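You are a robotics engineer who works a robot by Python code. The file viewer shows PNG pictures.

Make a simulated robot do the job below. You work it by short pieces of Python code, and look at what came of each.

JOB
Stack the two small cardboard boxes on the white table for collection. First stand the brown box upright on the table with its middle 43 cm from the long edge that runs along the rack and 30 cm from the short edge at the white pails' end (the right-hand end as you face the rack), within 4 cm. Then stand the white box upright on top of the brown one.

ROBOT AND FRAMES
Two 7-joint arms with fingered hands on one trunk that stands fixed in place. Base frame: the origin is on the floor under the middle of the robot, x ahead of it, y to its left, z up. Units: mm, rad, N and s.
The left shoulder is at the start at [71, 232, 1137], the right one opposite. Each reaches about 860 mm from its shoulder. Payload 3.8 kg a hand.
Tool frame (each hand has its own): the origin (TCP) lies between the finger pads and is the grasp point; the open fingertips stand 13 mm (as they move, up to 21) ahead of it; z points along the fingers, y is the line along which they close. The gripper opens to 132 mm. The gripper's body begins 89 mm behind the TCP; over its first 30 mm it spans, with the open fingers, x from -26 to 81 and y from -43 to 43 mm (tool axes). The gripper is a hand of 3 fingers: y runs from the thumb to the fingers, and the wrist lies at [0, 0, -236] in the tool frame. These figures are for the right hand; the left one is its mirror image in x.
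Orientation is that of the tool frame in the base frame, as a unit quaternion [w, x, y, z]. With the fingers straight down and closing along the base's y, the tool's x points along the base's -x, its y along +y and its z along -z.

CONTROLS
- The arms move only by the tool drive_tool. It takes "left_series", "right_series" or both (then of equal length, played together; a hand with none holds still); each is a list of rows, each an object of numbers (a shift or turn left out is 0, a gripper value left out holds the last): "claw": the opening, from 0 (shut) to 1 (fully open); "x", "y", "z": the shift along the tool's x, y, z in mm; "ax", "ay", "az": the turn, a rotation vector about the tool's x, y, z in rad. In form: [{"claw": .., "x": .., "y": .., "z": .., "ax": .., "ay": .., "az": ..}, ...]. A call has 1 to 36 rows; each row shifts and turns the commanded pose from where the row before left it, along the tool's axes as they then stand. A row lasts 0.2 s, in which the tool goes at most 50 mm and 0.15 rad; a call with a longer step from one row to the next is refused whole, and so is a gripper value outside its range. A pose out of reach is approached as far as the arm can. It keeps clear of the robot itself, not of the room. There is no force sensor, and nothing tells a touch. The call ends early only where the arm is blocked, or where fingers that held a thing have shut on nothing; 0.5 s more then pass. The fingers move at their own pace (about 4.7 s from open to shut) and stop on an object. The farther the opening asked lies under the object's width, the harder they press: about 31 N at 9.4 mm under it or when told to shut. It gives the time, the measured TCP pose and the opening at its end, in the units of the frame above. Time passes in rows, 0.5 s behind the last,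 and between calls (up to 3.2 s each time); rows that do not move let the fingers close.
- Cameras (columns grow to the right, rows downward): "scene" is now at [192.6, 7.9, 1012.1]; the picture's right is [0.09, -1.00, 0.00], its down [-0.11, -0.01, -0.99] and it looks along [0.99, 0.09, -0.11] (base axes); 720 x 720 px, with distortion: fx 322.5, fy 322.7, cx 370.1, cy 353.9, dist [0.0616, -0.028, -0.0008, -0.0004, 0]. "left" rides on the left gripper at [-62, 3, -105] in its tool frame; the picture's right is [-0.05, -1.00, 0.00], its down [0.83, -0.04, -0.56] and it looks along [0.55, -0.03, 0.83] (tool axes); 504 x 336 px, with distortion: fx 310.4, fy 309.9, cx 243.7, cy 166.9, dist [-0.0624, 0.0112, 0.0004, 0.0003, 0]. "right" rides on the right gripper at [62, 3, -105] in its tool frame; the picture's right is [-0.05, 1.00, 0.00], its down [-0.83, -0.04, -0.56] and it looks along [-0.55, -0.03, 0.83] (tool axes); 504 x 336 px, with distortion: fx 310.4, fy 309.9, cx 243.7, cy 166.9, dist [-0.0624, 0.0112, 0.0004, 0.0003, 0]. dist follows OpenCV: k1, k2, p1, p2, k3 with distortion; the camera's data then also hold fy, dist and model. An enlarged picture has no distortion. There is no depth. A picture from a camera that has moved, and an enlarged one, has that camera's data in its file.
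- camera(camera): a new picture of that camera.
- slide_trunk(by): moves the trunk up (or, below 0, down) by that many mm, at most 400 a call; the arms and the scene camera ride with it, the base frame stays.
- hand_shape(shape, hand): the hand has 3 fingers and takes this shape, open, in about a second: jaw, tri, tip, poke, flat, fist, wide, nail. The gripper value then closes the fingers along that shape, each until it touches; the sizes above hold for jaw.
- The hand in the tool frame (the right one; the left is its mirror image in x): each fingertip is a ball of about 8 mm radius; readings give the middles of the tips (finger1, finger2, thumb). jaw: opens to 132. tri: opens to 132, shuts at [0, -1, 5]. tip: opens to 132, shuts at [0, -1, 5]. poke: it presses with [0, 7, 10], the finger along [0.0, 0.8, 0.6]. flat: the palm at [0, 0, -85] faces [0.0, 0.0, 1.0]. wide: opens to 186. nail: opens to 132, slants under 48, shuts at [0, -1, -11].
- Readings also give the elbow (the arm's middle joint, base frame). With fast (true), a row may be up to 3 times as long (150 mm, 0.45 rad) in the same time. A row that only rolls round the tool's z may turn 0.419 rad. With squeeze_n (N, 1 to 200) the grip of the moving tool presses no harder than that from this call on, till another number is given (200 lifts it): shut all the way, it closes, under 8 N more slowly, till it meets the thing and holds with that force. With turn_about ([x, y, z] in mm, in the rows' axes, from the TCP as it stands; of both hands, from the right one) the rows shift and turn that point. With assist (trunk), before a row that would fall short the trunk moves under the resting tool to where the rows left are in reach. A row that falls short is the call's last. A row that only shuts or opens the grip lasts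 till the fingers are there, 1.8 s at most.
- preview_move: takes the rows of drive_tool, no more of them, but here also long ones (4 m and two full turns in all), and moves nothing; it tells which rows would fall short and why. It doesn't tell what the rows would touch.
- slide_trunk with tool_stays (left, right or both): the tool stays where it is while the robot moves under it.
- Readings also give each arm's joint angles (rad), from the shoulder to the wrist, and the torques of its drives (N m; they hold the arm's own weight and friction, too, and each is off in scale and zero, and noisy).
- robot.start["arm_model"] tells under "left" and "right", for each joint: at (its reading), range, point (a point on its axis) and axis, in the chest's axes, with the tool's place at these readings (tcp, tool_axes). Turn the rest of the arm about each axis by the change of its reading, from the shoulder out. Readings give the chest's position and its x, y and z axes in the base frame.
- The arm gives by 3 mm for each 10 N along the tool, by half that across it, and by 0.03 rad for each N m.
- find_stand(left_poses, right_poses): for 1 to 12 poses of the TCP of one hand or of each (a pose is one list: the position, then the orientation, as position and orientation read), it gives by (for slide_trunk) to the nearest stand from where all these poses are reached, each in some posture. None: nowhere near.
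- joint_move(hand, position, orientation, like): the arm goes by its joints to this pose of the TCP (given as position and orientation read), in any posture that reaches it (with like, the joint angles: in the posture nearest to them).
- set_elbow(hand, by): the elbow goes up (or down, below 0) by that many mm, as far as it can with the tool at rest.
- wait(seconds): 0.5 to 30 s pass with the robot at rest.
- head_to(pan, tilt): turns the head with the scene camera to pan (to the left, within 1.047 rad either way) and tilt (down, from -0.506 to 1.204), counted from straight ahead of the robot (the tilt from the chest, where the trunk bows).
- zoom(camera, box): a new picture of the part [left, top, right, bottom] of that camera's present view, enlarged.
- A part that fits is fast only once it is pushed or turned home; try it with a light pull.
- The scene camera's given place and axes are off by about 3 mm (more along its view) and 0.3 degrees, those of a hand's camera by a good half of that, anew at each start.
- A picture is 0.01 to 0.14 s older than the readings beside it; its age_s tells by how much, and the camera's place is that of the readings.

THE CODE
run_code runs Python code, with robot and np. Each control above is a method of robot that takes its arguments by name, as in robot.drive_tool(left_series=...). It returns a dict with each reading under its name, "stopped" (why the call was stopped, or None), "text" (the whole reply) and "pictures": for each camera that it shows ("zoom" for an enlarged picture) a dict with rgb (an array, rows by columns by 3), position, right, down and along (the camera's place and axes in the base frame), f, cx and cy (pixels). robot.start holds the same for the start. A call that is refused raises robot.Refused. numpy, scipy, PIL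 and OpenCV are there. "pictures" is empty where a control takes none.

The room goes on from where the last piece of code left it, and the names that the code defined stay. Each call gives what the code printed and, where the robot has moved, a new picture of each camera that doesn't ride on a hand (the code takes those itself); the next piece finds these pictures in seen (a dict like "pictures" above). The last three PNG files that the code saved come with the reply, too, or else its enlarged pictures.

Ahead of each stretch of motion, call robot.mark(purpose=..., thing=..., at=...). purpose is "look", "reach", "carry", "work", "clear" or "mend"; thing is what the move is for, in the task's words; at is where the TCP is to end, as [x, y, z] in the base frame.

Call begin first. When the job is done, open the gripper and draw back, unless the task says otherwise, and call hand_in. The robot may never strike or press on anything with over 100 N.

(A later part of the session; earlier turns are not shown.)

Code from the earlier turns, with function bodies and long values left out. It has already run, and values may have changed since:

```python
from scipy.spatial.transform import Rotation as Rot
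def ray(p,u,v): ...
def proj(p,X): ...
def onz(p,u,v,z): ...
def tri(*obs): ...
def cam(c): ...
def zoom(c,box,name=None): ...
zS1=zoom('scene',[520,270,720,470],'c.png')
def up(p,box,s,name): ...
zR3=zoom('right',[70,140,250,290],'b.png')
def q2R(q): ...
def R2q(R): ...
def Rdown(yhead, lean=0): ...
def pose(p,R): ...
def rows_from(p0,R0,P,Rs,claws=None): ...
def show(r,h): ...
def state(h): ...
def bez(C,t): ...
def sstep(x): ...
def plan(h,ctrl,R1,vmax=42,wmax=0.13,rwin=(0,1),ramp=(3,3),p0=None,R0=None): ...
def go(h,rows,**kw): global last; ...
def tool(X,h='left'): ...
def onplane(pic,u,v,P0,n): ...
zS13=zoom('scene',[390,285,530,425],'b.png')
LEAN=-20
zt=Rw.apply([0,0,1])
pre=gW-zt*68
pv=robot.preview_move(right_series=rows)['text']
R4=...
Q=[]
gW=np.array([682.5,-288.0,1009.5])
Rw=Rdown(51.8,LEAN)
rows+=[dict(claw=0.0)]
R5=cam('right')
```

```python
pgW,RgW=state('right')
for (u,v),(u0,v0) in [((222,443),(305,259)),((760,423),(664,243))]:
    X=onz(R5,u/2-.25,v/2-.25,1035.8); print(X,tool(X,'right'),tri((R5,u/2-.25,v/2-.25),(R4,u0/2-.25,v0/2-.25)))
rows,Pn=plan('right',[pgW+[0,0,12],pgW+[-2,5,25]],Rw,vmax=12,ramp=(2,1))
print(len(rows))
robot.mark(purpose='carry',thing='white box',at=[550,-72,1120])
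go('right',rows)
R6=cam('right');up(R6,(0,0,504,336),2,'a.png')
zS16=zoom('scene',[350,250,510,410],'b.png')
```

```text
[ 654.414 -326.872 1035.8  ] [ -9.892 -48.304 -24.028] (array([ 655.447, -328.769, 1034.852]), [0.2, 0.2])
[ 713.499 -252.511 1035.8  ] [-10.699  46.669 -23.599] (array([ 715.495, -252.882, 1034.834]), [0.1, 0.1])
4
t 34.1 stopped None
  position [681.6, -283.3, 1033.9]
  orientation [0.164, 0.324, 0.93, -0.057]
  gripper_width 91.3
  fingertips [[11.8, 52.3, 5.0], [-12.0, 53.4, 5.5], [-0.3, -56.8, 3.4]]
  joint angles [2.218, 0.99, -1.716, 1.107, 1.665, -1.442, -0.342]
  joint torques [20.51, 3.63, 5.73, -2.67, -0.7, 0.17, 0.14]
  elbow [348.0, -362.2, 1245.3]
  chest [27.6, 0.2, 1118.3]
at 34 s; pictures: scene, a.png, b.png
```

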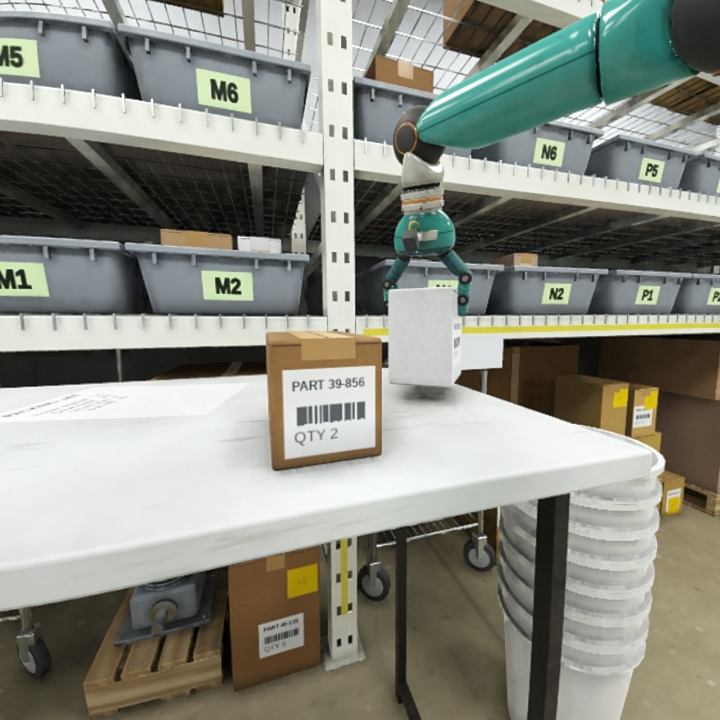

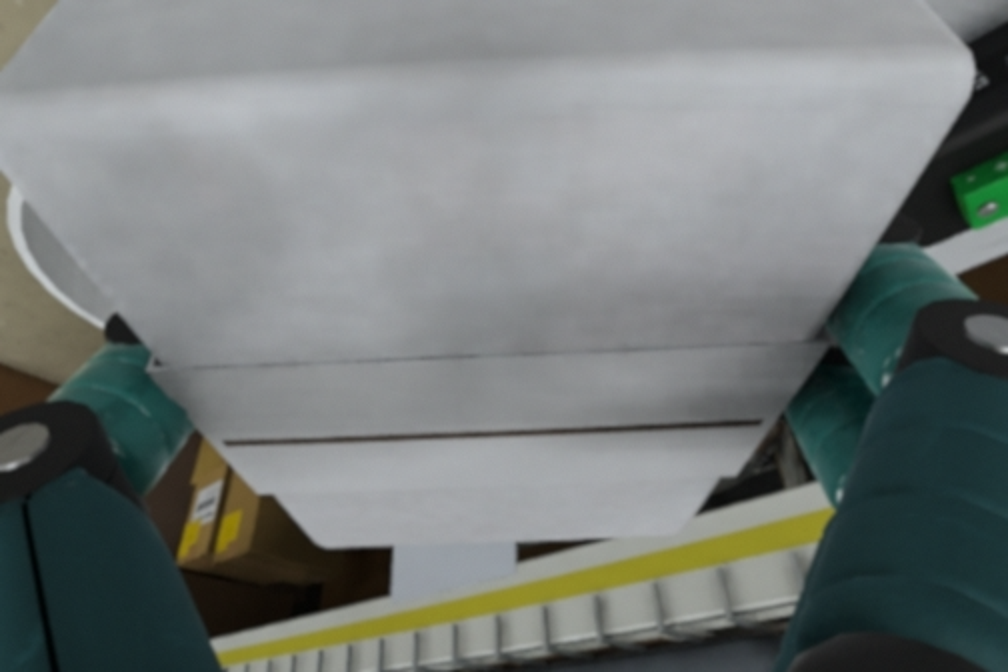

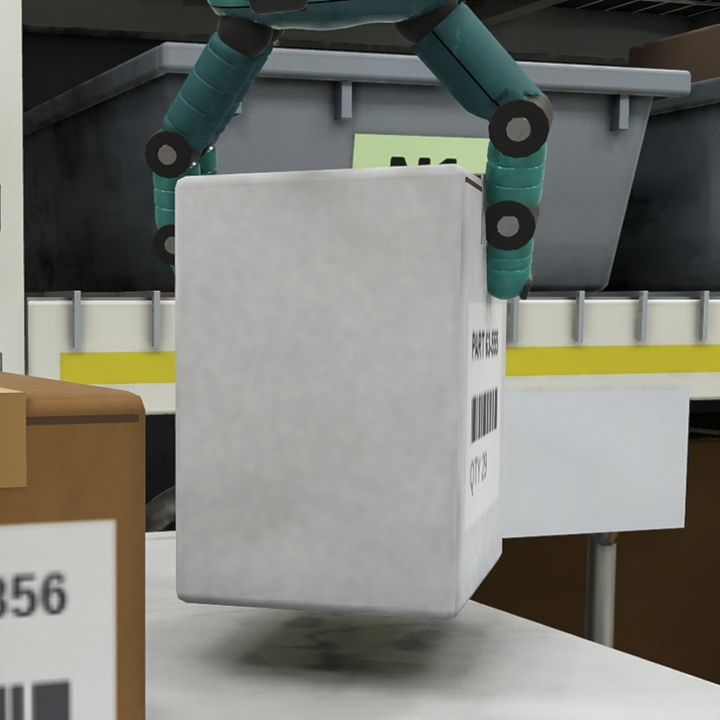

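```python
over=[548.5,-71.5,1135]
Rp=Rdown(90.3,LEAN)
p,R=state('right')
rows,Pn=plan('right',[[676,-262,1120],[665,-250,1165],[590,-140,1143],[548.5,-71.5,1152],over],Rp,vmax=22,wmax=0.07,rwin=(0.15,0.95),ramp=(3,4))
# clearance check of the white box's bottom over the brown footprint
Rc=R
for row,P in zip(rows,Pn):
    Rc=Rc*Rot.from_rotvec([row['ax'],row['ay'],row['az']]);ya=Rc.apply([0,1,0]);xa=np.cross(ya,[0,0,1])
    G=np.array([P+xa*a+ya*b for a in np.linspace(-63,70,20) for b in np.linspace(-49,49,20)])
    d=np.hypot(np.maximum(0,np.abs(G[:,0]-551)-87),np.maximum(0,np.abs(G[:,1]+72)-50)).min()
    print(P.round(0),'side gap',round(d),'height over',round(P[2]-122-998.5))
pv=robot.preview_move(right_series=rows)['text'];print(len(rows),pv)
```

```text
[ 681. -282. 1039.] side gap 86 height over -81
[ 680. -279. 1050.] side gap 83 height over -71
[ 679. -275. 1065.] side gap 79 height over -55
[ 675. -268. 1086.] side gap 71 height over -35
[ 670. -258. 1104.] side gap 60 height over -16
[ 661. -245. 1119.] side gap 48 height over -1
[ 651. -229. 1130.] side gap 34 height over 10
[ 640. -212. 1138.] side gap 19 height over 17
[ 628. -195. 1142.] side gap 5 height over 22
[ 617. -178. 1145.] side gap 0 height over 25
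[ 606. -160. 1147.] side gap 0 height over 26
[ 594. -142. 1147.] side gap 0 height over 27
[ 582. -124. 1147.] side gap 0 height over 26
[ 570. -106. 1146.] side gap 0 height over 25
[ 561.  -91. 1144.] side gap 0 height over 24
[ 554.  -80. 1142.] side gap 0 height over 22
[ 550.  -73. 1139.] side gap 0 height over 18
[ 548.  -72. 1135.] side gap 0 height over 14
18 every row is in reach
right fingertips at the last pose, as now bent (base frame): [[538.0, -17.0, 1127.0], [561.0, -17.0, 1135.0], [550.0, -126.0, 1132.0]]
at 34 s; pictures: scene
```

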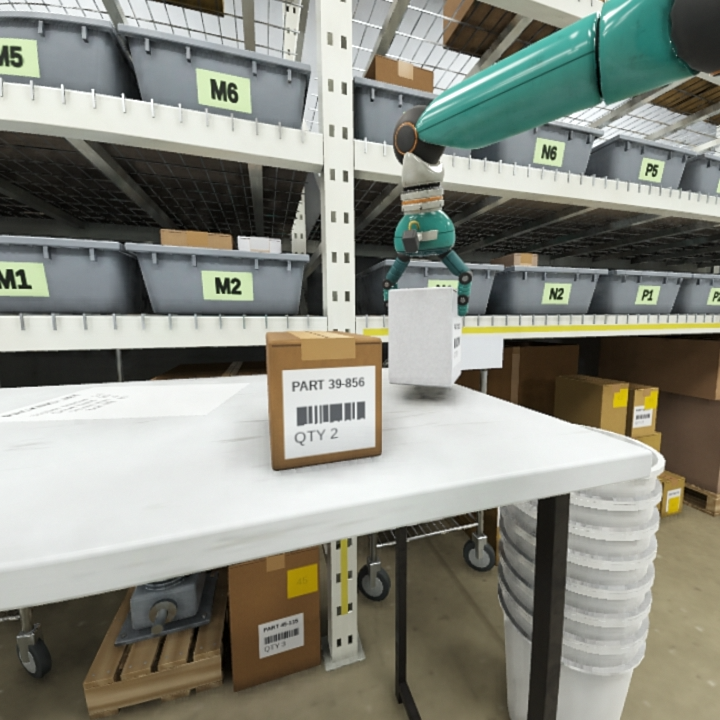

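```python
robot.mark(purpose='carry',thing='white box',at=[548.5,-71.5,1120])
go('right',rows)
R7=cam('right');up(R7,(0,0,504,336),2,'a.png')
zS17=zoom('scene',[245,250,405,410],'b.png')
zS18=zoom('scene',[200,100,450,350],'c.png')
```

```text
t 38.1 stopped None
  position [548.9, -69.1, 1136.1]
  orientation [0.174, 0.0, 0.985, -0.002]
  gripper_width 91.3
  fingertips [[11.8, 52.3, 5.0], [-12.0, 53.4, 5.5], [-0.3, -56.8, 3.4]]
  joint angles [2.461, 0.935, -1.51, 1.562, 1.813, -1.538, -0.426]
  joint torques [16.94, 2.66, 6.14, -3.98, -0.69, 0.32, 0.05]
  elbow [326.9, -327.4, 1311.5]
  chest [28.2, 0.2, 1117.1]
at 38 s; pictures: scene, a.png, b.png, c.png
```

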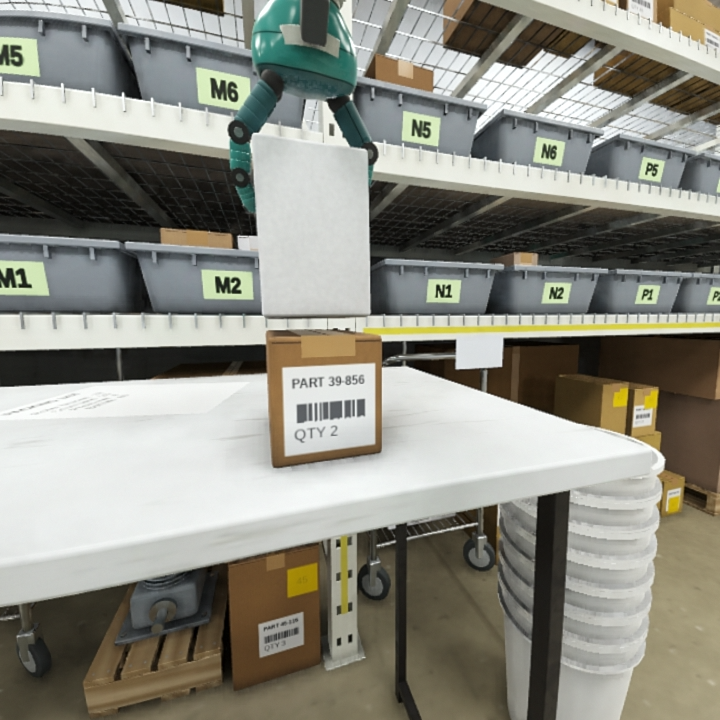

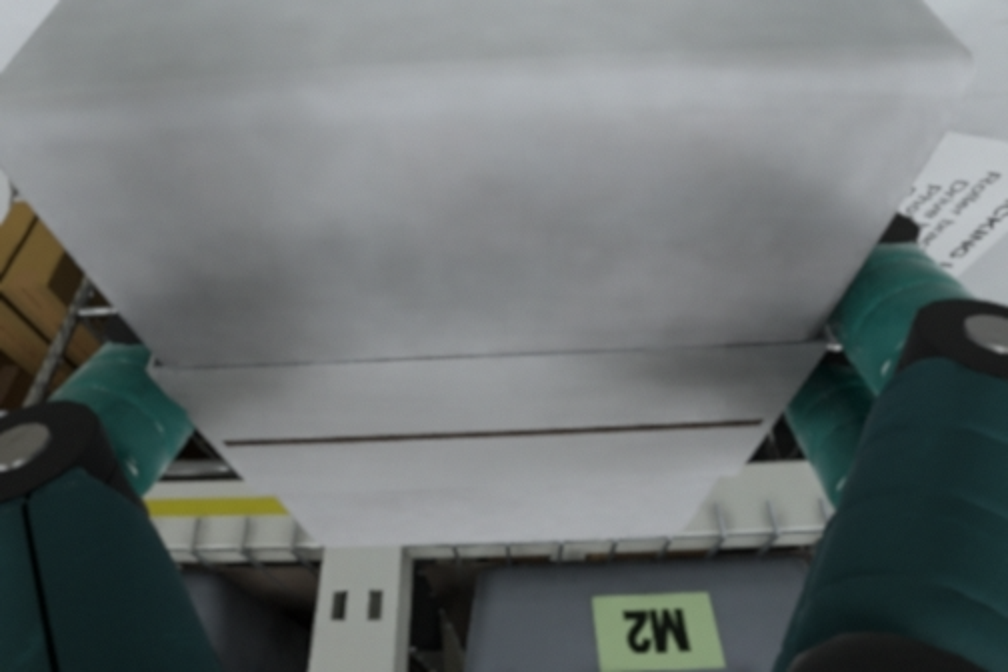

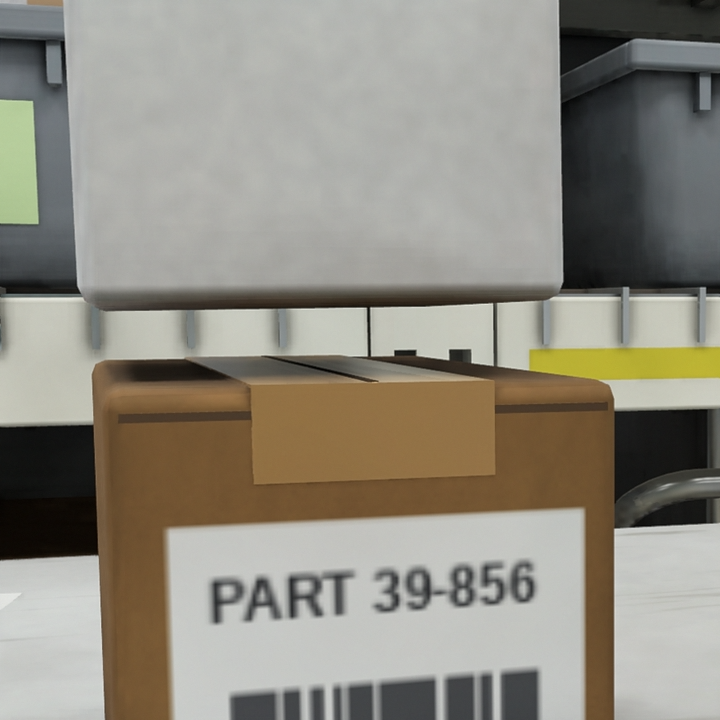

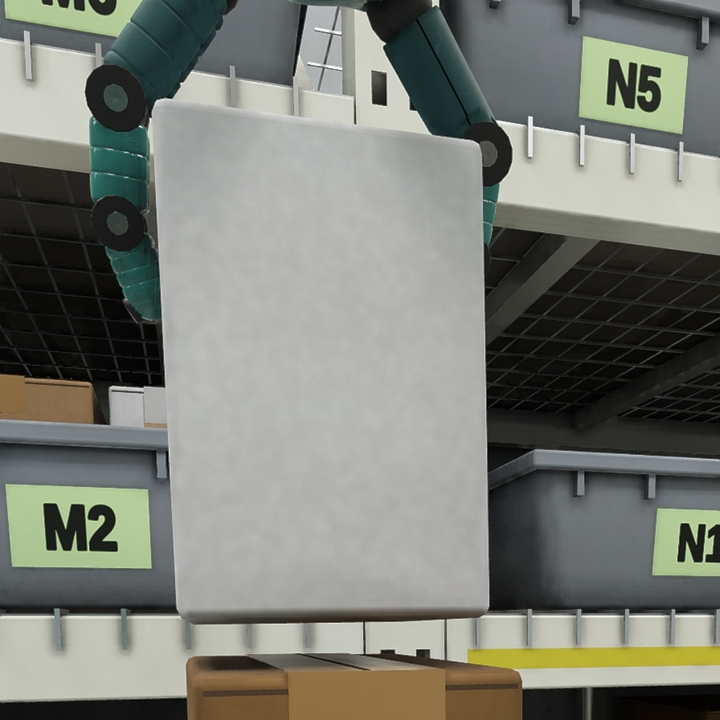

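```python
ex=np.array([1.,0,0])
print('white',onplane(zS17,90,303,ex*486,ex),onplane(zS17,564,295,ex*487,ex),onplane(zS17,330,300,ex*489,ex),onplane(zS17,280,309,ex*614,ex))
print('brown',onplane(zS17,108,395,ex*464,ex),onplane(zS17,614,390,ex*465,ex),onplane(zS17,373,381,ex*465,ex),onplane(zS17,266,356,ex*637,ex))
print('white top',onplane(zS18,160,98,ex*486,ex),onplane(zS18,482,142,ex*486,ex))
```

```text
white [ 486.     -24.7   1014.633] [ 487.    -120.53  1016.375] [ 489.     -71.23  1015.271] [ 614.     -75.197 1013.187]
brown [464.    -27.429 998.155] [ 465.    -124.133  997.353] [465.    -75.614 999.89 ] [637.    -73.32  999.051]
white top [ 486.     -22.986 1160.373] [ 486.    -117.653 1162.129]
at 38 s; pictures: none, as the robot has not moved
```

```python
p,R=state('right')
dst=p+[0,-3.5,-16.5]
rows,Pn=plan('right',[p+[0,-3.5,-6],dst],Rot.from_euler('x',0.8,degrees=True)*R,vmax=8,ramp=(1,2))
print(len(rows))
robot.mark(purpose='carry',thing='white box',at=[float(x) for x in dst])
go('right',rows)
R8=cam('right');up(R8,(0,0,504,336),2,'a.png')
zS19=zoom('scene',[245,250,405,410],'b.png')
```

```text
4
t 39.3 stopped None
  position [546.9, -73.5, 1120.4]
  orientation [0.173, 0.001, 0.985, 0.006]
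  gripper_width 91.2
  fingertips [[11.8, 52.3, 5.0], [-12.0, 53.4, 5.5], [-0.3, -56.8, 3.4]]
  joint angles [2.429, 0.962, -1.508, 1.609, 1.796, -1.504, -0.405]
  joint torques [14.95, 2.09, 4.64, -2.92, -0.06, 0.14, 0.12]
  elbow [328.0, -337.2, 1303.5]
  chest [27.9, 0.4, 1117.2]
at 39 s; pictures: scene, a.png, b.png
```

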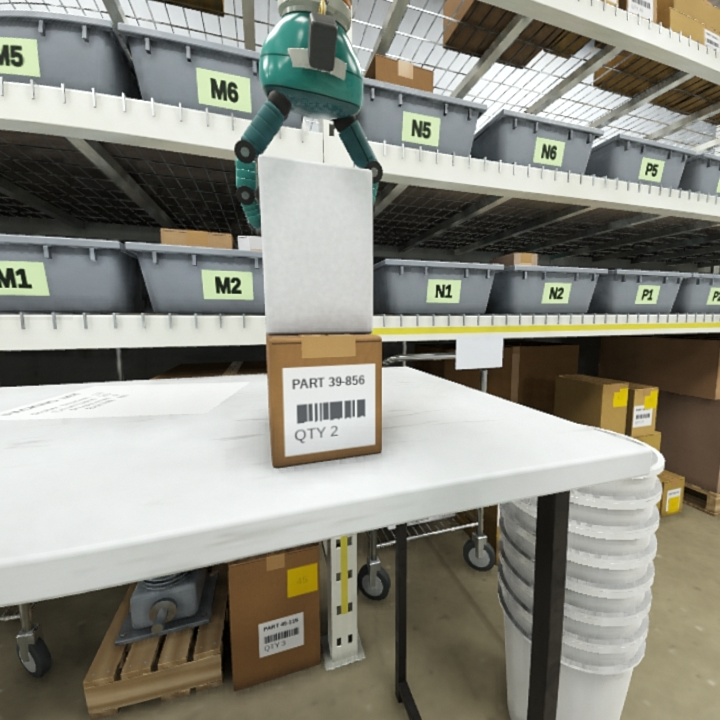

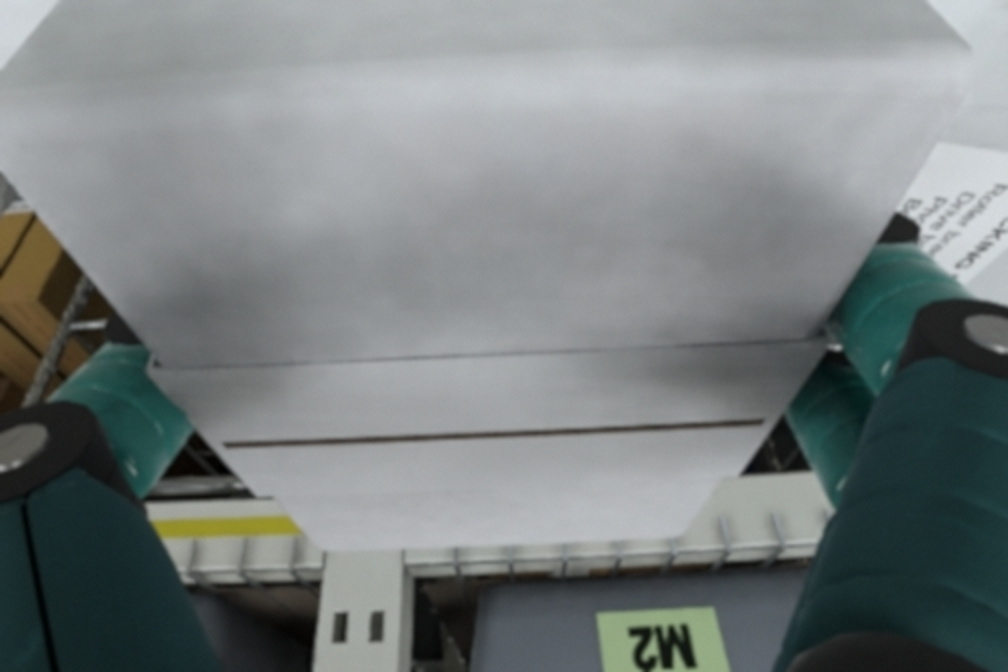

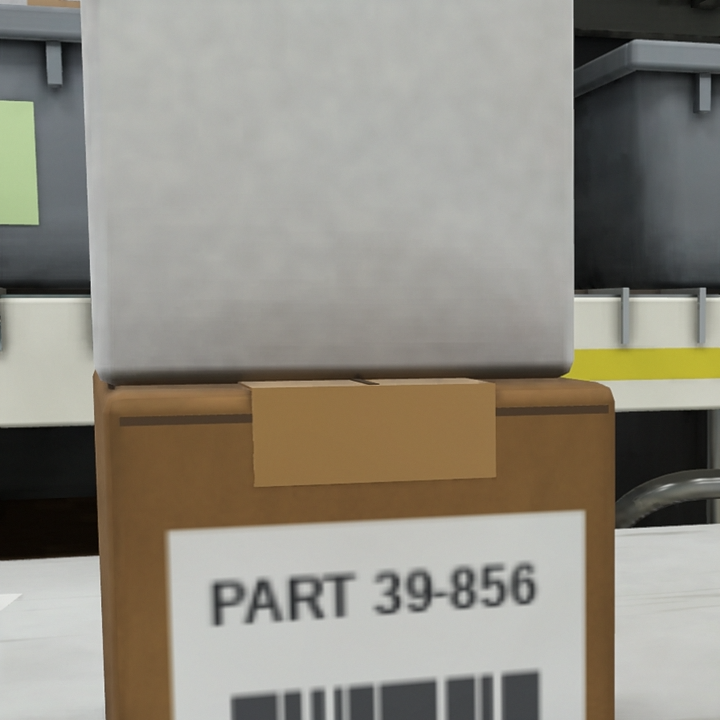

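```python
p,R=state('right');zt=R.apply([0,0,1])
away=[430,-130,1250]
rows,Pn=plan('right',[p-zt*70,p-zt*130,away],Rdown(90,-12),vmax=40,rwin=(0.4,1),ramp=(2,2))
print(Pn)
rows=[dict(claw=1.0)]+rows
pv=robot.preview_move(right_series=rows)['text'];print(len(rows),pv)
if pv.startswith('every'):
    robot.mark(purpose='clear',thing='white box',at=away)
    go('right',rows)
    R9=cam('right');up(R9,(0,0,504,336),2,'a.png')
    zS20=zoom('scene',[155,140,495,480],'b.png')
```

```text
[[ 543.101  -73.636 1130.851]
 [ 535.266  -74.119 1151.661]
 [ 521.869  -76.344 1182.112]
 [ 504.595  -82.334 1209.92 ]
 [ 482.252  -93.989 1231.547]
 [ 456.55  -110.654 1244.471]
 [ 438.85  -123.372 1248.817]
 [ 430.    -130.    1250.   ]]
9 every row is in reach
right fingertips at the last pose, as now bent (base frame): [[421.0, -77.0, 1241.0], [444.0, -77.0, 1246.0], [432.0, -186.0, 1244.0]]
t 42.5 stopped None
  position [430.2, -130.5, 1246.9]
  orientation [0.106, -0.001, 0.994, 0.001]
  gripper_width 131.1
  fingertips [[12.4, 73.9, 4.7], [-12.0, 73.9, 5.4], [-0.3, -76.4, 3.4]]
  joint angles [2.656, 1.127, -1.391, 1.618, 2.114, -1.862, -0.424]
  joint torques [11.65, -0.26, 3.98, -3.61, -0.16, 0.02, 0.06]
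  elbow [268.9, -376.8, 1352.6]
  chest [27.2, 0.4, 1117.8]
at 43 s; pictures: scene, a.png, b.png
```

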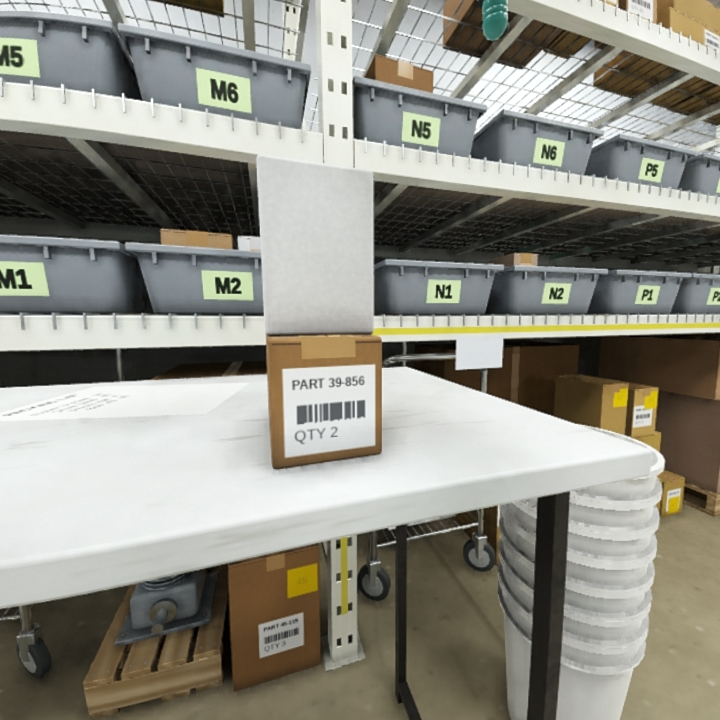

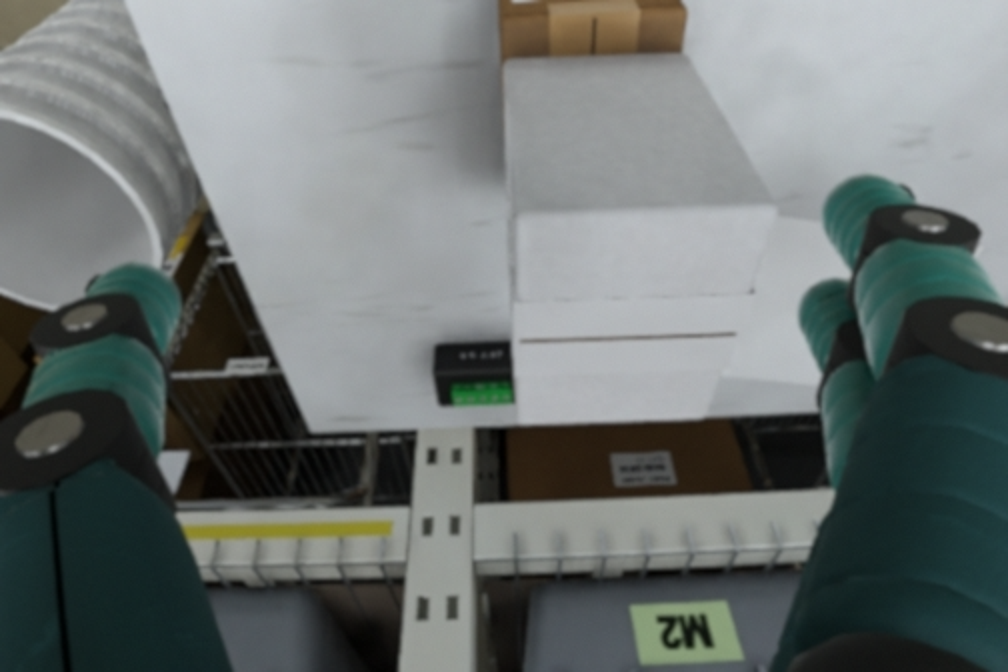

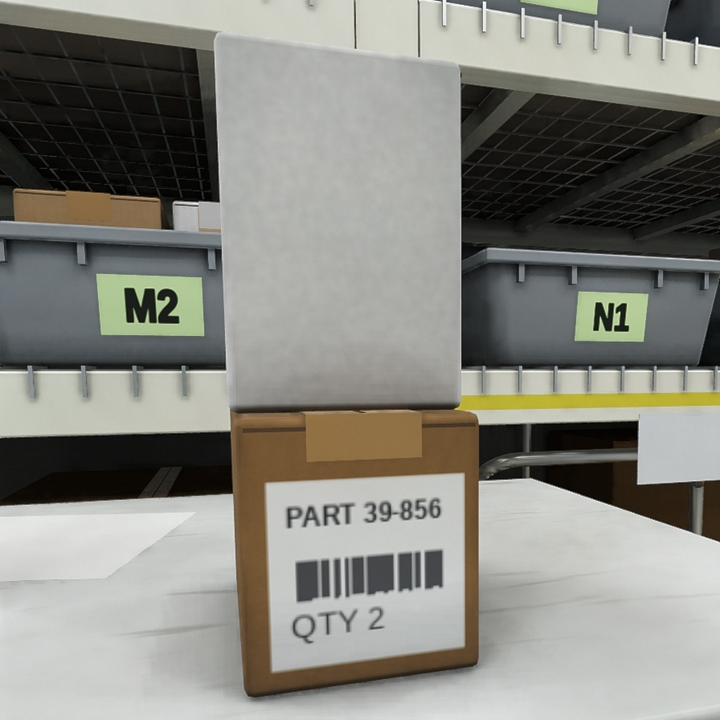

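```python
f=lambda u,v,z: onz(R9,u/2-.25,v/2-.25,z)
cor=f(309,433,888);print('far corner',cor,'right edge',f(126,2,888),'far edge',f(815,414,888))
print('tri corner',tri((R9,309/2,433/2),(zS20,531,479)))
a,b=f(499,14,997),f(687,6,997);print('brown near top',a,b,np.linalg.norm(a-b))
mid=(a+b)/2+[86,1,0];print('brown mid',mid,'from rack edge',cor[0]-mid[0],'from pail edge',mid[1]-cor[1])
print('white mid',(f(521,341,1146)+f(737,334,1146))/2)
```

```text
far corner [ 976.761 -375.691  888.   ] right edge [ 470.726 -375.32   888.   ] far edge [979.175 254.971 888.   ]
tri corner (array([ 983.328, -376.956,  884.277]), [0.5, 0.5])
brown near top [ 460.096 -122.427  997.   ] [460.186 -24.31  997.   ] 98.11772737445523
brown mid [546.141 -72.369 997.   ] from rack edge 430.62000916341253 from pail edge 303.32279986010224
white mid [ 552.335  -70.343 1146.   ]
at 43 s; pictures: none, as the robot has not moved
```

Request:
hand_in()

```text
Handed in.
```

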